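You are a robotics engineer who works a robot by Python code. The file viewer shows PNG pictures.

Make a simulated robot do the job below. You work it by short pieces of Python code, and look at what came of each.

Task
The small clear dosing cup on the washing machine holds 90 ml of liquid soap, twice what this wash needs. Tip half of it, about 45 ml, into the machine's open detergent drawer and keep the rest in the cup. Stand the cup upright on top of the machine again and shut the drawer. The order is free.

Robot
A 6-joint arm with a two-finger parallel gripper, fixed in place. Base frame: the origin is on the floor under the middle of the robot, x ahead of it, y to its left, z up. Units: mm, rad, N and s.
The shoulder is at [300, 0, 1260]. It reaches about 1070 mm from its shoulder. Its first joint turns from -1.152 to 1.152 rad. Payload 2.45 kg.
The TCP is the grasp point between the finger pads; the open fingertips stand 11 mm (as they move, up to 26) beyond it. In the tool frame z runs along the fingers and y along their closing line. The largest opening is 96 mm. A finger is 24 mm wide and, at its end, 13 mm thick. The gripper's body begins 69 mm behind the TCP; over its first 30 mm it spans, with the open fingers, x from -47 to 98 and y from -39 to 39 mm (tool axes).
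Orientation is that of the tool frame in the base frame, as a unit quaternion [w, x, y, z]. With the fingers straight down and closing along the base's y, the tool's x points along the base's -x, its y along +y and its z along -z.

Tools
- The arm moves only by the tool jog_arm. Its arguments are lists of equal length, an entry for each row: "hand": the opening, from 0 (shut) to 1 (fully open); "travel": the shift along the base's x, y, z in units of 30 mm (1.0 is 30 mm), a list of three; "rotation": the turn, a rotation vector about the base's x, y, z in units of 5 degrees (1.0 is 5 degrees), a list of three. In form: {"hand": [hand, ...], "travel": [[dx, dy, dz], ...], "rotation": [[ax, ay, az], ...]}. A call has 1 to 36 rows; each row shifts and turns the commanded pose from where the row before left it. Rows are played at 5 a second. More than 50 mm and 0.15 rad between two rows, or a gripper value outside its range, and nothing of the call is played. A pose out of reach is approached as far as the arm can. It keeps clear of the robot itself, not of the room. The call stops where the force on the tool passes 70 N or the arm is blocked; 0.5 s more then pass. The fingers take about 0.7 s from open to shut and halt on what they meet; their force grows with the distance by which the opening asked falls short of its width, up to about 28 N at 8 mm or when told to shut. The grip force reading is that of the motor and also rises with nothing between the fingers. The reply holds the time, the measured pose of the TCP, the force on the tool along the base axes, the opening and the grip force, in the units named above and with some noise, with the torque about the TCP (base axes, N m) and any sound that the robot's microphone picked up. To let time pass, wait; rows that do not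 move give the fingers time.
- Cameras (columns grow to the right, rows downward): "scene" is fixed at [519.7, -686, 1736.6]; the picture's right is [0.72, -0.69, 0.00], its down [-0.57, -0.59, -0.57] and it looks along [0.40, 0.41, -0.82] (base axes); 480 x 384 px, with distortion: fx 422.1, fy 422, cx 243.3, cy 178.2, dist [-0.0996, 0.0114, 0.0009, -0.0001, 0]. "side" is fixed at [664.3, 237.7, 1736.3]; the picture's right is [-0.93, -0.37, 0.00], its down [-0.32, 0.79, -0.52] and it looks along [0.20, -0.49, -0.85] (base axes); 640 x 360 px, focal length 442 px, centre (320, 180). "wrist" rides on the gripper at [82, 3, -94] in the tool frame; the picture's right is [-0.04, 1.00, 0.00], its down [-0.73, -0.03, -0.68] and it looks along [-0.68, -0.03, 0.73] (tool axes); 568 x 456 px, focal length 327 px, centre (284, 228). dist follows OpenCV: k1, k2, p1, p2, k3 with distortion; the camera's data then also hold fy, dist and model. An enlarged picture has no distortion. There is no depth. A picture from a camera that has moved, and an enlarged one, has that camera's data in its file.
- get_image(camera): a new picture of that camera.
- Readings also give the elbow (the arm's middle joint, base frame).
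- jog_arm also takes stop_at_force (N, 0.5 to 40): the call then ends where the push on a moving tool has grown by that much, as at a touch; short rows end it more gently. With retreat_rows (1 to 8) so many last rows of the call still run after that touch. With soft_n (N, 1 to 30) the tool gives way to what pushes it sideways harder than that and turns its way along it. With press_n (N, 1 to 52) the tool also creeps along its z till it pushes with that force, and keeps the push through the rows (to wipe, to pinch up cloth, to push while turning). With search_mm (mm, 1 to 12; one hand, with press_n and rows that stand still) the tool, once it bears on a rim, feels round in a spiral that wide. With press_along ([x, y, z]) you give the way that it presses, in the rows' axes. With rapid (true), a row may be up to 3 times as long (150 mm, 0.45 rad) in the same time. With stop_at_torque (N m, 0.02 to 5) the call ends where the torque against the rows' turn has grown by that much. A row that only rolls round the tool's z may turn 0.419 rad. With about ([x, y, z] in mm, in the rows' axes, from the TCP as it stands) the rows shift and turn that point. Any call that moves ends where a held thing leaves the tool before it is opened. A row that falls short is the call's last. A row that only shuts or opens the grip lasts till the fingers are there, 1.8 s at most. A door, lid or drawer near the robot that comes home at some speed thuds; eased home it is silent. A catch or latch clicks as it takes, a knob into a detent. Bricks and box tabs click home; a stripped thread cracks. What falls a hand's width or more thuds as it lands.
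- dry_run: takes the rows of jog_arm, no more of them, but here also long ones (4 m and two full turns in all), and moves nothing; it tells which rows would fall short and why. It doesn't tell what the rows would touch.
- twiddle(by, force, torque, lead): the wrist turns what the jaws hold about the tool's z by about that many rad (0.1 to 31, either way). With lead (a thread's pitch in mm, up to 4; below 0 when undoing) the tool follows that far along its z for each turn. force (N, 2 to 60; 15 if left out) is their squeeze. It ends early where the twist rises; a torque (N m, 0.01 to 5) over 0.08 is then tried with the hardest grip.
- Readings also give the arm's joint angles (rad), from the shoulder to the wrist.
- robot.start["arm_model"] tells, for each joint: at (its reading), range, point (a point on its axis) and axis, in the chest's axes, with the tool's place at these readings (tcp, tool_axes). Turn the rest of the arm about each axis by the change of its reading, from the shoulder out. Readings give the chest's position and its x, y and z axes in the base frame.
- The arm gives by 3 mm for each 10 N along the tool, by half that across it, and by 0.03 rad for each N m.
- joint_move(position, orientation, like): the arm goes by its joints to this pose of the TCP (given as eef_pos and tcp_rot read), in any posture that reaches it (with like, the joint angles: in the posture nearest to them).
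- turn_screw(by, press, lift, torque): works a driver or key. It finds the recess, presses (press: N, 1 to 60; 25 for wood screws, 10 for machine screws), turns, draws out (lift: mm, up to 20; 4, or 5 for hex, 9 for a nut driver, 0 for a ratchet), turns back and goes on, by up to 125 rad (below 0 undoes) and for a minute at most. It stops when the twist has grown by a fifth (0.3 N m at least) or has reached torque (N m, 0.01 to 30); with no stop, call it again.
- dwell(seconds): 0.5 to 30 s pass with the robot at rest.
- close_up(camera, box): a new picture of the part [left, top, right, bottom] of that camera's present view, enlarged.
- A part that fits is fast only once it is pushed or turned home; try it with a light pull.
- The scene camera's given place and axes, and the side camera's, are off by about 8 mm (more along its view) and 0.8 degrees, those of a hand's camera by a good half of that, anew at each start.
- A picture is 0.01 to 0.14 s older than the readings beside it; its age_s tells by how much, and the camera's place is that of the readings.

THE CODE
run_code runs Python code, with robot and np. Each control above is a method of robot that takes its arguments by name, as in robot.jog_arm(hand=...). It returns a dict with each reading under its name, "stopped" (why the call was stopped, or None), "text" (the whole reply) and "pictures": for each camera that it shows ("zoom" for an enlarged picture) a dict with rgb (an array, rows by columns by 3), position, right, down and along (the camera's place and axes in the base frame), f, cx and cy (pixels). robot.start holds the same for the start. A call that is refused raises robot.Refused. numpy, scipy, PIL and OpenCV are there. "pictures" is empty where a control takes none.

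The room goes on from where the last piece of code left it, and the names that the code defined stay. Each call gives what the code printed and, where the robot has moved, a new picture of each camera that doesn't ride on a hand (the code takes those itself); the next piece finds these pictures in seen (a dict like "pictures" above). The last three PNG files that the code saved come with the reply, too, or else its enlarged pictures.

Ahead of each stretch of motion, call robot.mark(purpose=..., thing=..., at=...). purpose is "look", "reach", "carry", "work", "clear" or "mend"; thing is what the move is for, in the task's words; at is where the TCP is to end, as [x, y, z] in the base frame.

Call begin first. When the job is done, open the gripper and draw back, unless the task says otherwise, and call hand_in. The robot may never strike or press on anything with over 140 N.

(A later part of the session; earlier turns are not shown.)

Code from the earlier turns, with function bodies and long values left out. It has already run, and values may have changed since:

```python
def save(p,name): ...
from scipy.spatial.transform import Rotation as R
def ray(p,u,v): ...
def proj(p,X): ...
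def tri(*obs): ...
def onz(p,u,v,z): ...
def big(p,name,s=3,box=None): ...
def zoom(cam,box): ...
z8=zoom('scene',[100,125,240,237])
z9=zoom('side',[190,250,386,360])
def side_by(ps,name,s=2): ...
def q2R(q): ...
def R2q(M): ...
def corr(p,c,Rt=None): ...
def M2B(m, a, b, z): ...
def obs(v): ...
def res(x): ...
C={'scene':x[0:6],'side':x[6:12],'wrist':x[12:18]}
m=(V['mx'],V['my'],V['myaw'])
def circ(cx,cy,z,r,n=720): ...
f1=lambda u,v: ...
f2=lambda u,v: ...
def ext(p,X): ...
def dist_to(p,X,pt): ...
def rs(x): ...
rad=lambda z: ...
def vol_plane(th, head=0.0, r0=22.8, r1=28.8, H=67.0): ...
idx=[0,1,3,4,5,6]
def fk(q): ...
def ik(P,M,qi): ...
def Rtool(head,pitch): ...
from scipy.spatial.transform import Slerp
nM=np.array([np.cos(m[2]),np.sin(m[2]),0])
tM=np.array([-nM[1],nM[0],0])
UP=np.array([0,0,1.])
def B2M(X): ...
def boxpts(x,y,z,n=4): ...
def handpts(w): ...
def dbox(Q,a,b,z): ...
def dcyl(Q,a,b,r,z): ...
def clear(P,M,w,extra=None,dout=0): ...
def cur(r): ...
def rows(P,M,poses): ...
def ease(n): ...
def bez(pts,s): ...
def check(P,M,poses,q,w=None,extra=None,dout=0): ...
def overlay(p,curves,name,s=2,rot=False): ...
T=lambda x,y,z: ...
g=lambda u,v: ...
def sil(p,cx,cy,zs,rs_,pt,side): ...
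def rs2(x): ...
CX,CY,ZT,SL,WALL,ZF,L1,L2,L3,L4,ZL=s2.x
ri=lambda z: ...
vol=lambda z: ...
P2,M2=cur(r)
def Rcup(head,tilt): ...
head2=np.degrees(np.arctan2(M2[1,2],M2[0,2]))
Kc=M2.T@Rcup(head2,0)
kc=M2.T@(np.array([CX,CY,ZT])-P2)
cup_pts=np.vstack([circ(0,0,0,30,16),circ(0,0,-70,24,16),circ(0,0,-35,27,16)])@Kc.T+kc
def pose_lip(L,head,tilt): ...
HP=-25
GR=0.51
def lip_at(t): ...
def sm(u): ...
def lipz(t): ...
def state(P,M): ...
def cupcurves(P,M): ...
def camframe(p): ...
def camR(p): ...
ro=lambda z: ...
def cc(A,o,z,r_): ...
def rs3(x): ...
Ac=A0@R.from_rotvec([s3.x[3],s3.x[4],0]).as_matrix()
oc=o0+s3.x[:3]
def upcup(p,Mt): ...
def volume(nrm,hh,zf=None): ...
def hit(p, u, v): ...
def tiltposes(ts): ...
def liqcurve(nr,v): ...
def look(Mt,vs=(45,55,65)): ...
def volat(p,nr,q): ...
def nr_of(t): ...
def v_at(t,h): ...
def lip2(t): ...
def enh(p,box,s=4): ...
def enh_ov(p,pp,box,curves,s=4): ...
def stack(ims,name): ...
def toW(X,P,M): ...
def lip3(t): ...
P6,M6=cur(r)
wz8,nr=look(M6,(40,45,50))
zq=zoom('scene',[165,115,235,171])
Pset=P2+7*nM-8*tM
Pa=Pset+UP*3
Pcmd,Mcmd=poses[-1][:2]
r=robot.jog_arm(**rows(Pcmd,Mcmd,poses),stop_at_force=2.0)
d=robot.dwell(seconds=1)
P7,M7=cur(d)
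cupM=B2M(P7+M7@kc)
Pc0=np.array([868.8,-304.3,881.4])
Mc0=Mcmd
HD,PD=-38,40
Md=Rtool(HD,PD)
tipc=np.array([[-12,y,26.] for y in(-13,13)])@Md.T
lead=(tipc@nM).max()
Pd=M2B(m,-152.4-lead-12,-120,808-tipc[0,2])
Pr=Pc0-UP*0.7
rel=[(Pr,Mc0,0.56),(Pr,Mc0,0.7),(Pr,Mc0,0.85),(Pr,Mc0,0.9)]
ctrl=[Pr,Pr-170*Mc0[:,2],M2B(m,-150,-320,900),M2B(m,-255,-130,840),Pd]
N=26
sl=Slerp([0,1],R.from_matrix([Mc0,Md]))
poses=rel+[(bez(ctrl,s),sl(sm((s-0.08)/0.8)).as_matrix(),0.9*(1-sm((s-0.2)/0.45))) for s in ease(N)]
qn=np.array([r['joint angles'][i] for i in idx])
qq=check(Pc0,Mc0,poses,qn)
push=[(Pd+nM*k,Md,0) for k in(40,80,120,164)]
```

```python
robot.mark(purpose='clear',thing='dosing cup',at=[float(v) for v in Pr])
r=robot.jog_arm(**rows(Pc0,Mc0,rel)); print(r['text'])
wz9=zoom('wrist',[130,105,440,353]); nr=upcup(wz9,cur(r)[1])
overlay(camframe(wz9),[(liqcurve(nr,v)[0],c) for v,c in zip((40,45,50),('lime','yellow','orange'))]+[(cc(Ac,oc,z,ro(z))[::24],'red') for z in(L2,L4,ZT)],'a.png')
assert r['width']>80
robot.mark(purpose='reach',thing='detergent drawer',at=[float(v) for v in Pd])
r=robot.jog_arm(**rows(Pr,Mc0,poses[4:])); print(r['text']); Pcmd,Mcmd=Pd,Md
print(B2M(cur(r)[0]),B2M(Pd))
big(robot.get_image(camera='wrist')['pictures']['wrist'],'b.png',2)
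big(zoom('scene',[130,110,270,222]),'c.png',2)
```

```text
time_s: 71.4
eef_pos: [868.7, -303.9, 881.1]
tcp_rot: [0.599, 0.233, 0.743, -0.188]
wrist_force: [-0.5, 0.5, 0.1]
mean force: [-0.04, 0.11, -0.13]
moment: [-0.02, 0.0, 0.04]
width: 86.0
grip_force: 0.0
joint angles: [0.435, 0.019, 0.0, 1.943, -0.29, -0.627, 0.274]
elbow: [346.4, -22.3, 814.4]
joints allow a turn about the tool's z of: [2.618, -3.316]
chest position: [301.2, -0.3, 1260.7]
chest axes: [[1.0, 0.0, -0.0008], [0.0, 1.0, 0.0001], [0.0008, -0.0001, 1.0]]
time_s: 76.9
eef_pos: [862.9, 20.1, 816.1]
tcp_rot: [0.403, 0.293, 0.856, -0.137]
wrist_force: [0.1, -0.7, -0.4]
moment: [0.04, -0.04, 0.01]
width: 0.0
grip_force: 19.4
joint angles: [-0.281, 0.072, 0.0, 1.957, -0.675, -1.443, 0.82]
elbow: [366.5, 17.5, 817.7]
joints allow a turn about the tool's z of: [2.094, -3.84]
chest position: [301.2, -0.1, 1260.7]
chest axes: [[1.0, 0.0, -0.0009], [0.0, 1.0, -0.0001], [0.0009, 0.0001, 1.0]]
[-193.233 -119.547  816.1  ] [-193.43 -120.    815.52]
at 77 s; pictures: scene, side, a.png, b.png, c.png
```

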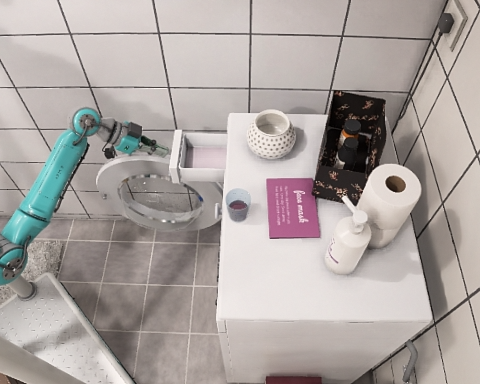

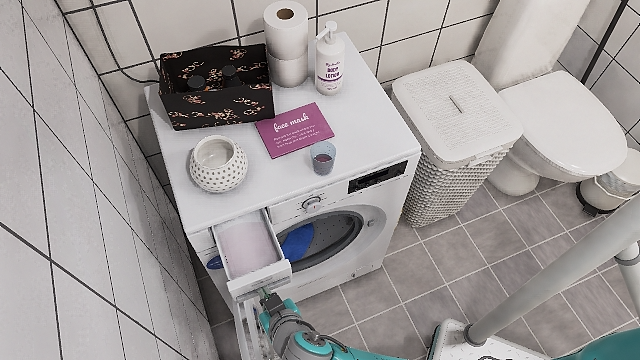

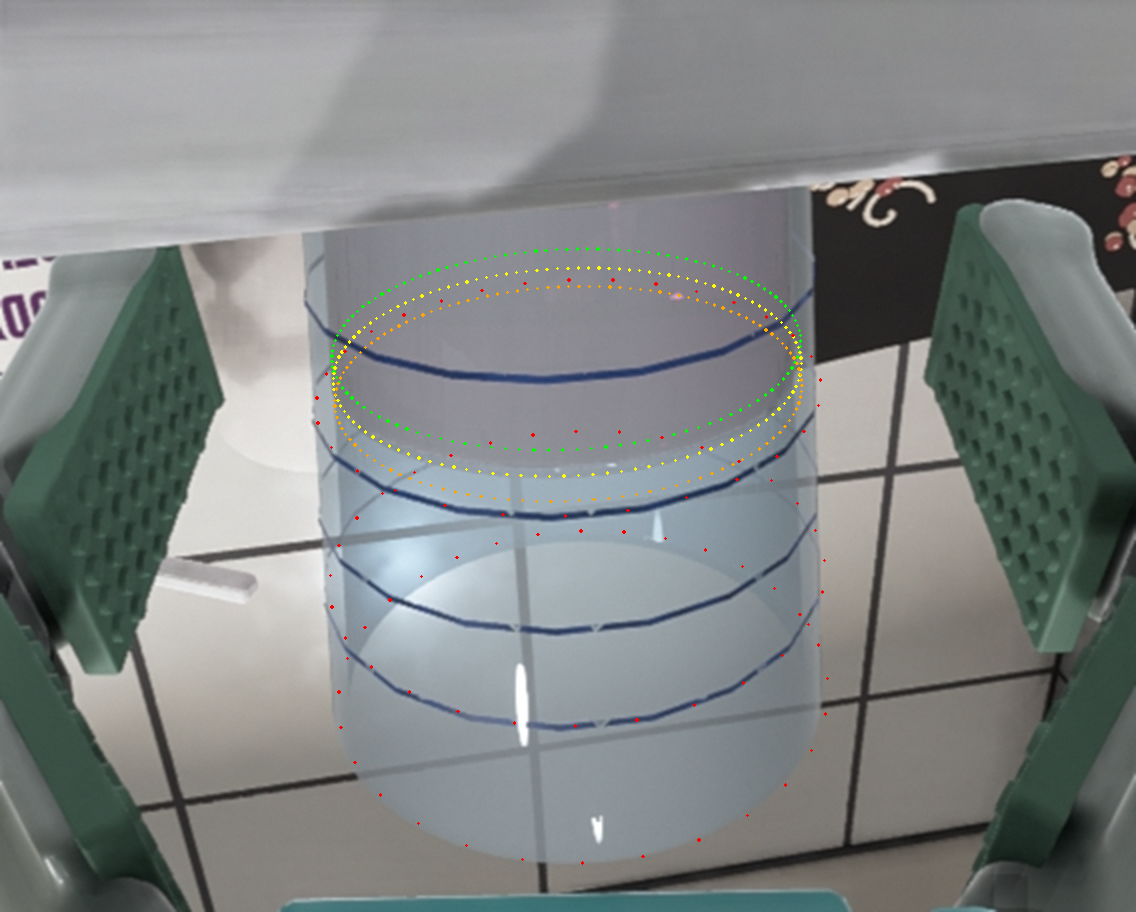

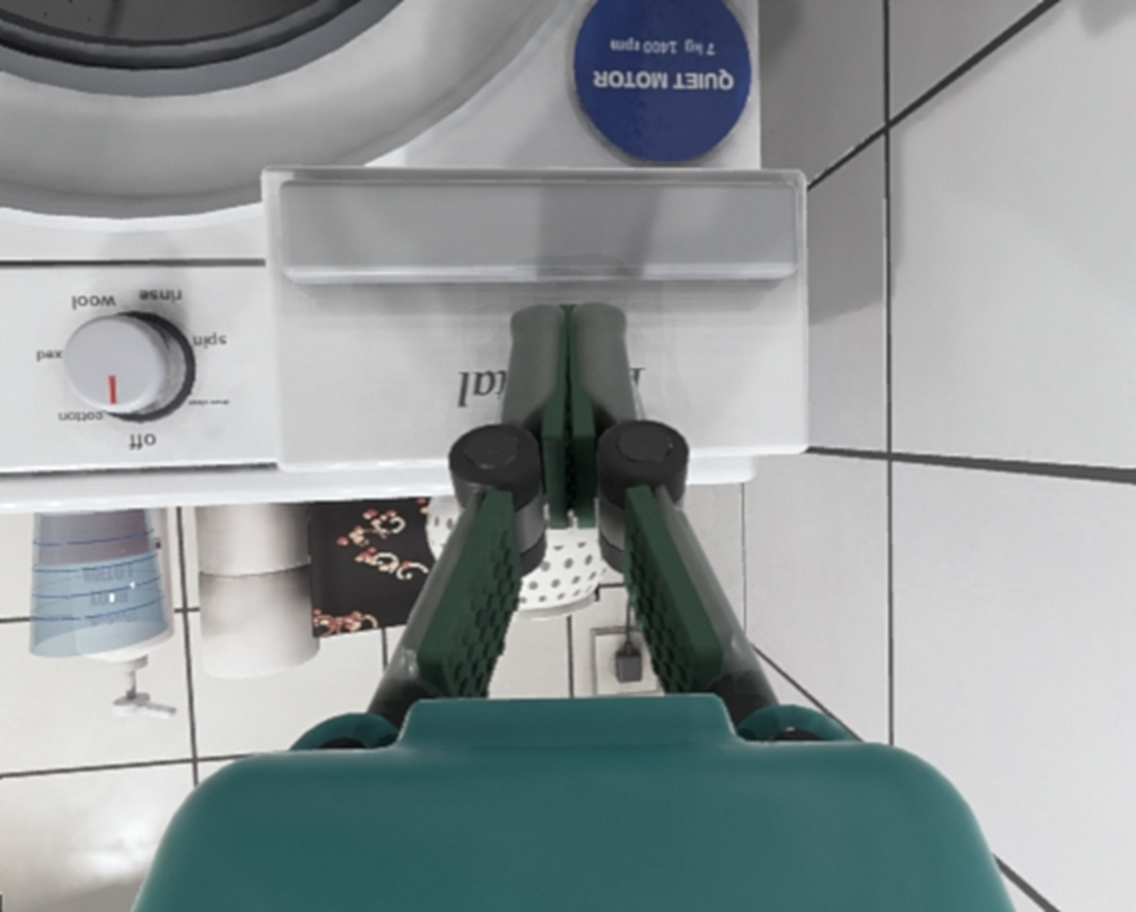

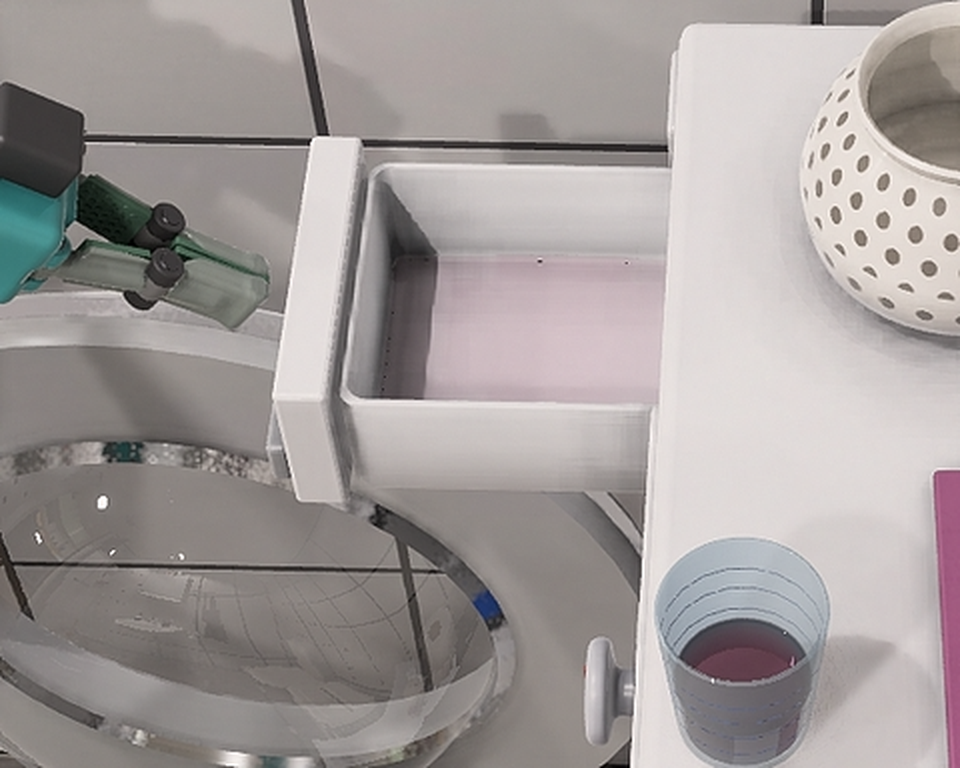

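```python
robot.mark(purpose='work',thing='push the detergent drawer shut',at=[float(v) for v in Pd+nM*164])
steps=[2,4,5,6,7,8,9,10,10,10,10,10,10,9,8,7,6,5]; ks=np.cumsum(steps); print(ks[-1])
poses=[(Pd+nM*k,Md,0) for k in ks]
r=robot.jog_arm(**rows(Pcmd,Mcmd,poses)); print(r['text']); Pcmd=poses[-1][0]
print(B2M(cur(r)[0]))
if r['stopped'] is None and np.linalg.norm(r['wrist_force'])<20:
    poses=[(Pcmd+nM*k,Md,0) for k in np.cumsum([4,4,4,3,3,3,3,2,2,2,2,2,2,2])]
    r=robot.jog_arm(**rows(Pcmd,Mcmd,poses),stop_at_force=10); print(r['text'])
print(B2M(cur(r)[0]))
big(robot.get_image(camera='wrist')['pictures']['wrist'],'a.png',2)
big(zoom('scene',[185,105,265,169]),'b.png',2)
big(zoom('side',[180,190,310,263]),'c.png',2)
```

```text
136
time_s: 80.9
eef_pos: [958.7, -76.3, 815.1]
tcp_rot: [0.402, 0.293, 0.857, -0.136]
wrist_force: [-0.5, 2.4, -1.3]
moment: [0.03, -0.01, 0.0]
width: 0.0
grip_force: 20.0
joint angles: [-0.052, 0.237, 0.0, 1.744, -0.546, -1.288, 0.672]
elbow: [445.5, 9.6, 836.3]
joints allow a turn about the tool's z of: [2.269, -3.665]
chest position: [301.3, 0.0, 1260.6]
chest axes: [[1.0, 0.0, -0.0009], [0.0, 1.0, -0.0001], [0.0009, 0.0001, 1.0]]
[ -57.326 -119.67   815.1  ]
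time_s: 83.8
eef_pos: [976.1, -96.4, 815.8]
tcp_rot: [0.399, 0.293, 0.858, -0.135]
wrist_force: [-1.9, 3.3, -0.4]
moment: [0.03, 0.02, 0.01]
width: 0.0
grip_force: 19.9
joint angles: [-0.014, 0.278, 0.0, 1.691, -0.522, -1.264, 0.648]
elbow: [463.5, 1.5, 843.0]
joints allow a turn about the tool's z of: [2.269, -3.665]
chest position: [301.3, -0.1, 1260.6]
chest axes: [[1.0, -0.0001, -0.0009], [0.0001, 1.0, -0.0001], [0.0009, 0.0001, 1.0]]
stopped in row 11: the force on the tool changed by as much as was asked; the commanded pose now lies on the row's line, as far along as the tool got
[ -30.806 -121.52   815.8  ]
at 84 s; pictures: scene, side, a.png, b.png, c.png
```

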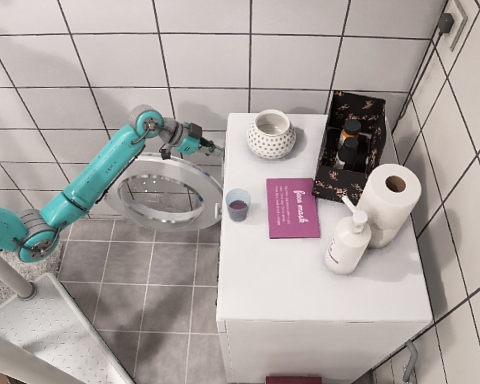

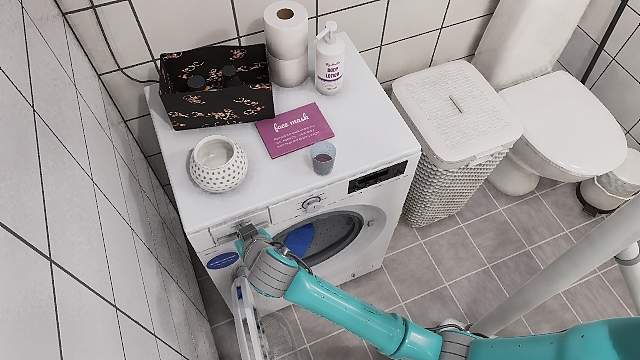

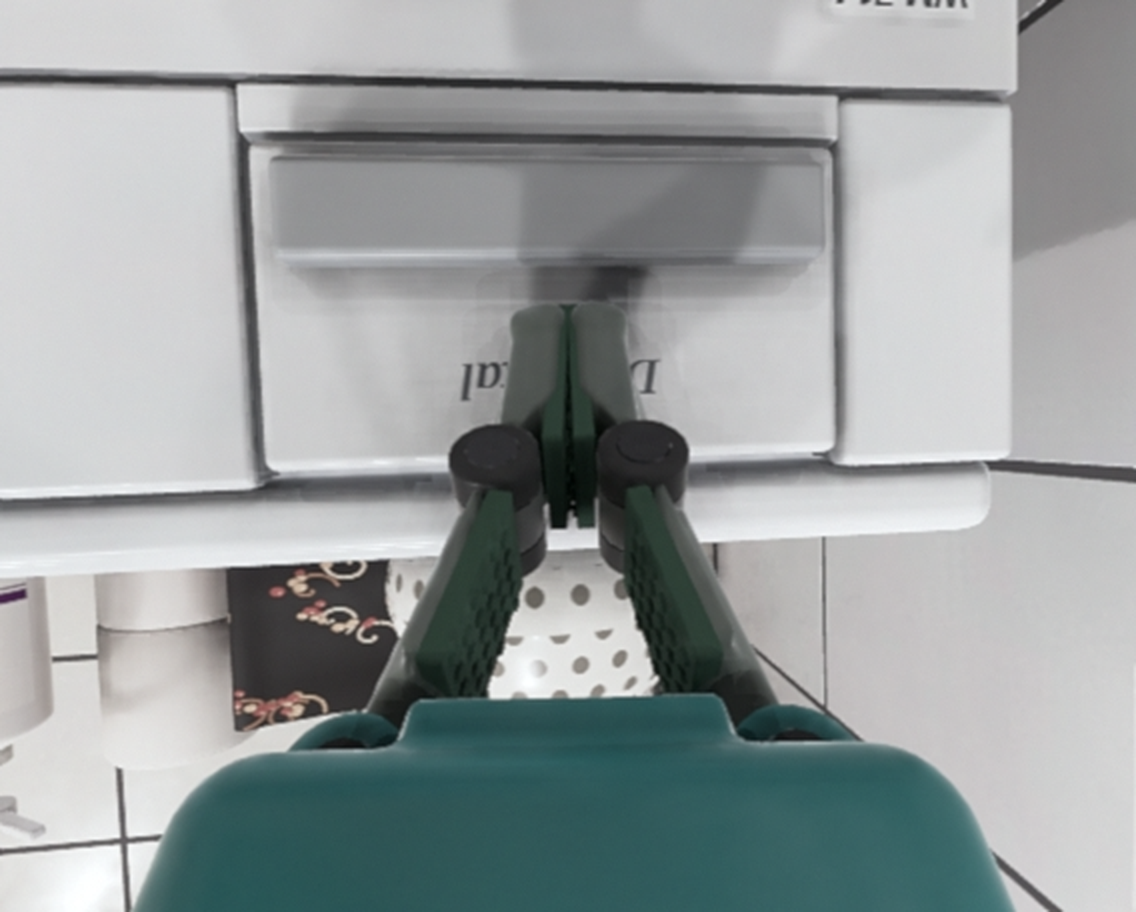

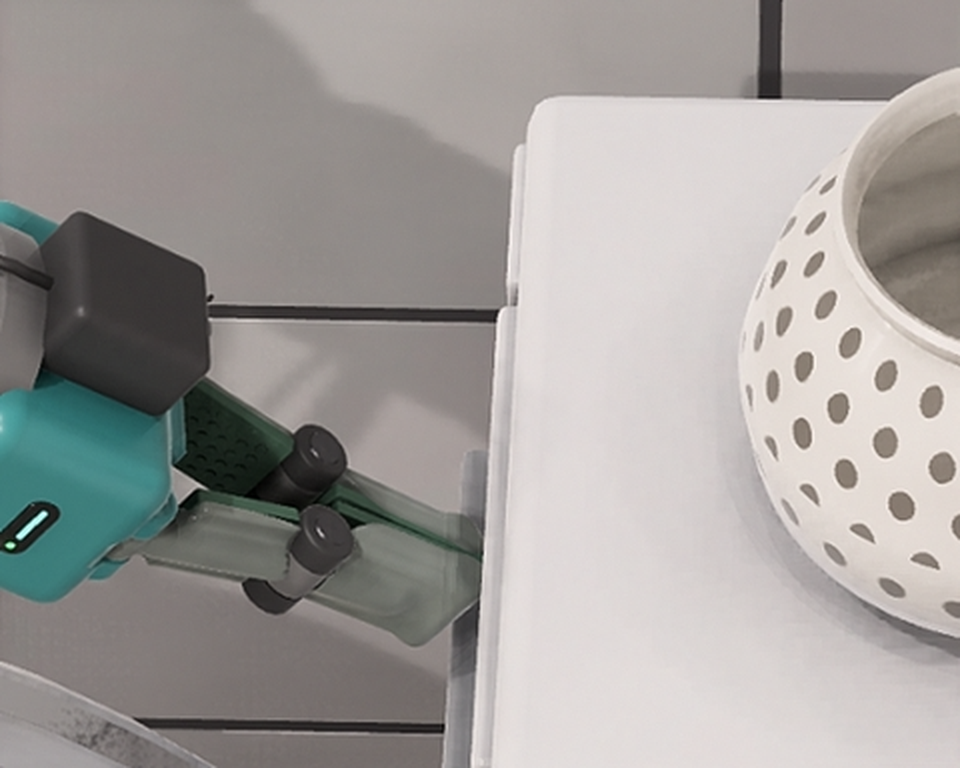

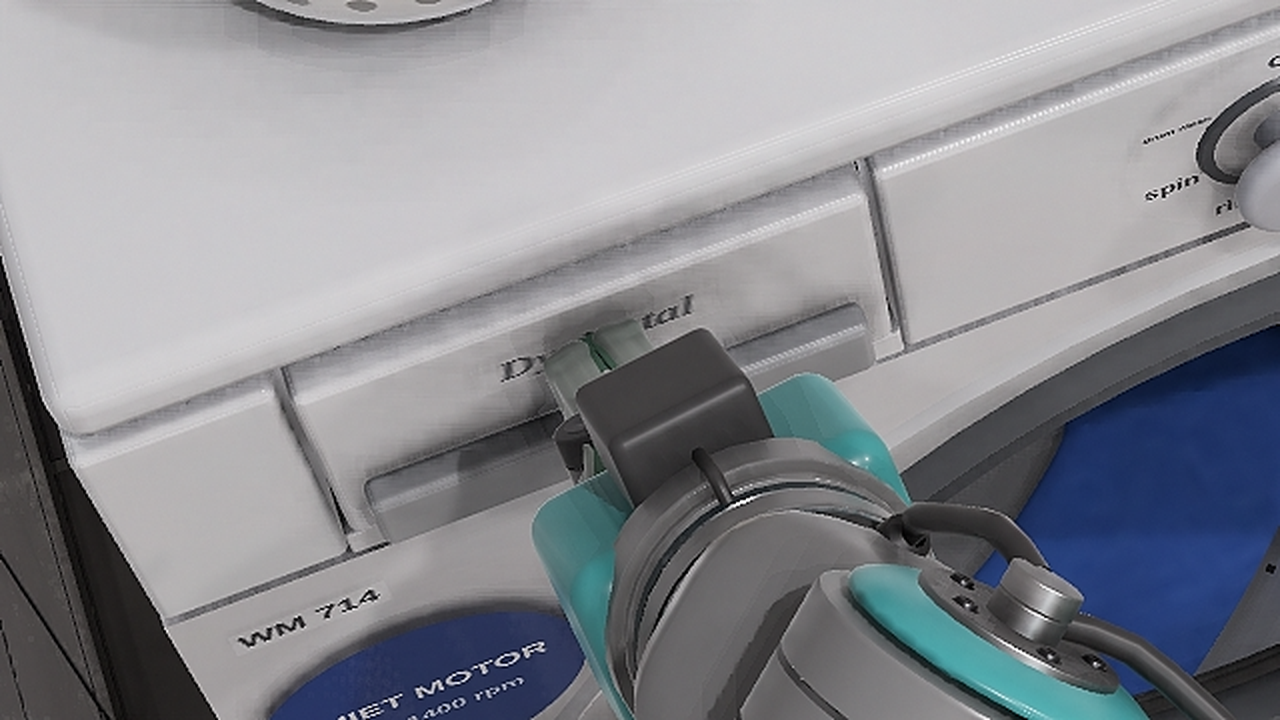

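```python
Ps=cur(r)[0]; Pend=Ps-nM*105+UP*45
robot.mark(purpose='clear',thing='detergent drawer',at=[float(v) for v in Pend])
poses=[(bez([Ps,Ps-nM*55,Pend],s),Md,float(sm((s-0.1)/0.7))) for s in ease(11)]
r=robot.jog_arm(**rows(Ps,Md,poses)); print(r['text'])
Pf,Mf=cur(r)
big(robot.get_image(camera='wrist')['pictures']['wrist'],'a.png',2)
big(zoom('scene',[170,105,330,233]),'b.png',2)
big(zoom('side',[180,130,400,280]),'c.png',2)
```

```text
time_s: 86.5
eef_pos: [901.9, -21.1, 860.3]
tcp_rot: [0.4, 0.292, 0.858, -0.136]
wrist_force: [-1.0, 0.5, 0.5]
moment: [0.01, -0.01, -0.01]
width: 95.6
grip_force: 0.0
joint angles: [-0.175, 0.175, 0.0, 1.955, -0.604, -1.473, 0.681]
elbow: [415.0, 19.5, 830.9]
joints allow a turn about the tool's z of: [2.269, -3.665]
chest position: [301.2, -0.1, 1260.6]
chest axes: [[1.0, 0.0, -0.0009], [0.0, 1.0, -0.0001], [0.0009, 0.0001, 1.0]]
at 87 s; pictures: scene, side, a.png, b.png, c.png
```

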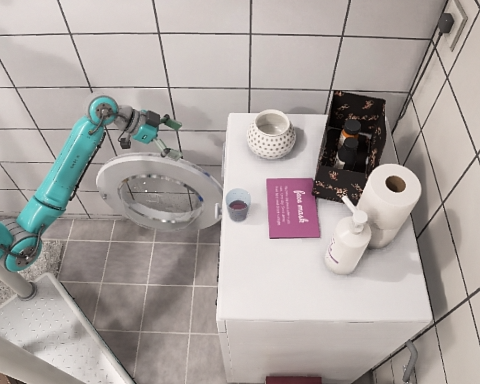

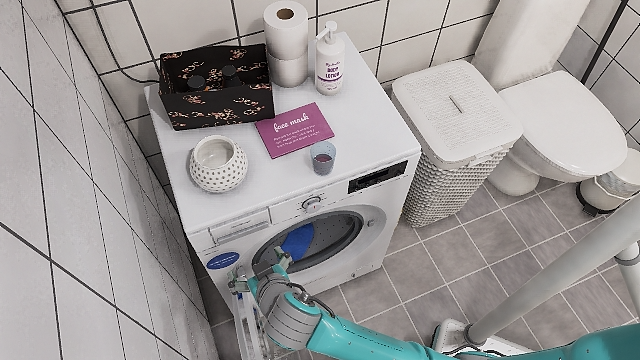

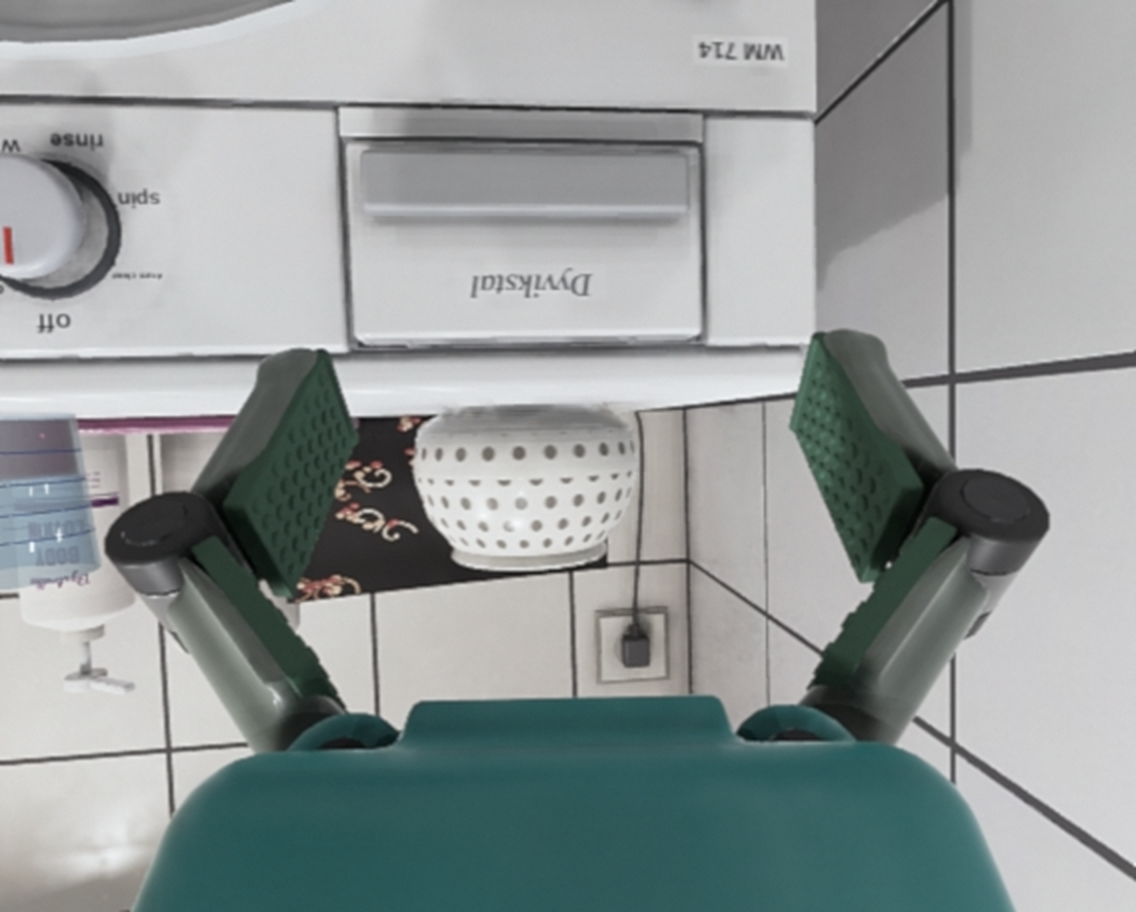

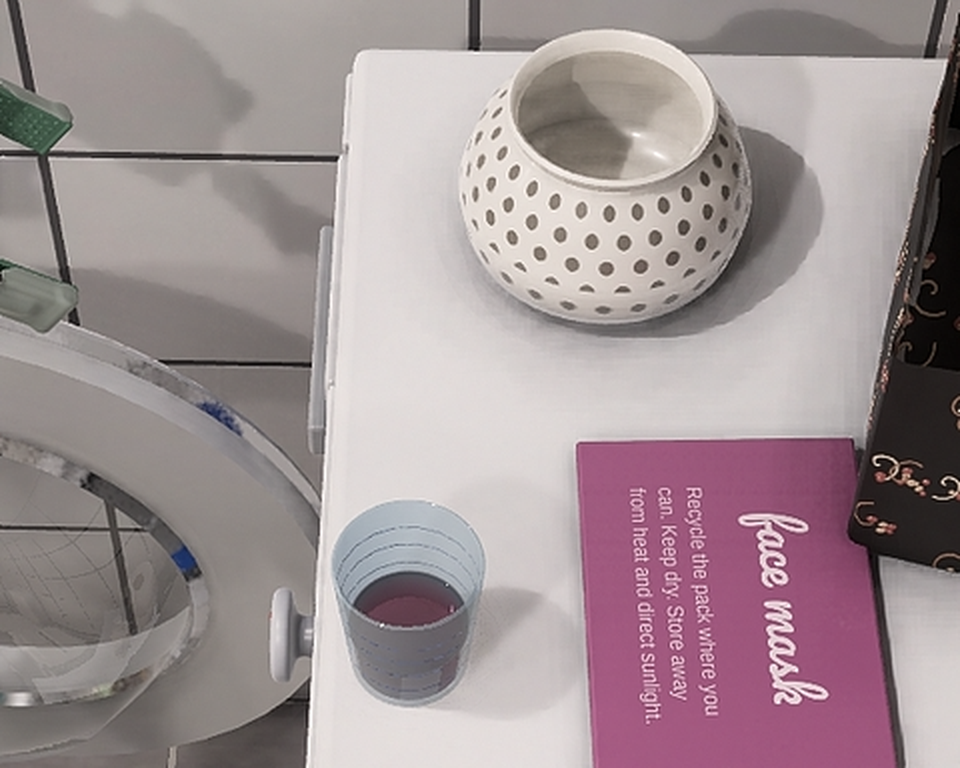

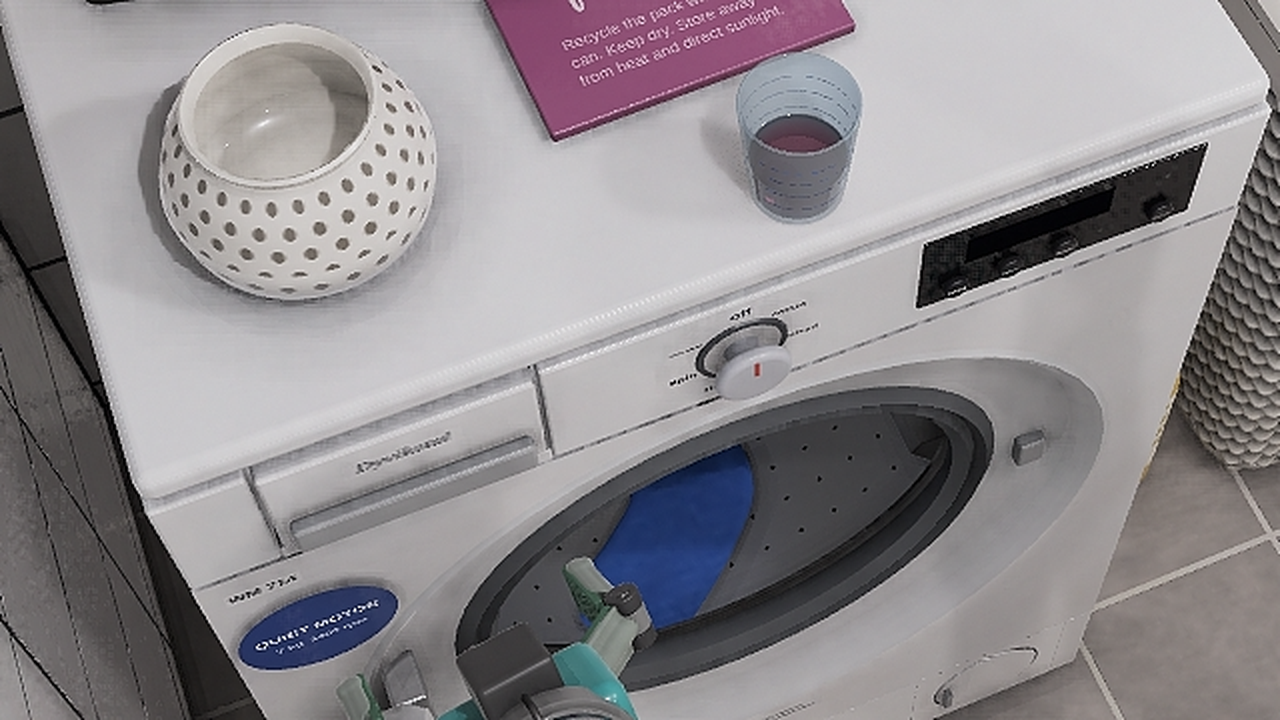

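Request:
hand_in()

```text
Handed in.
```

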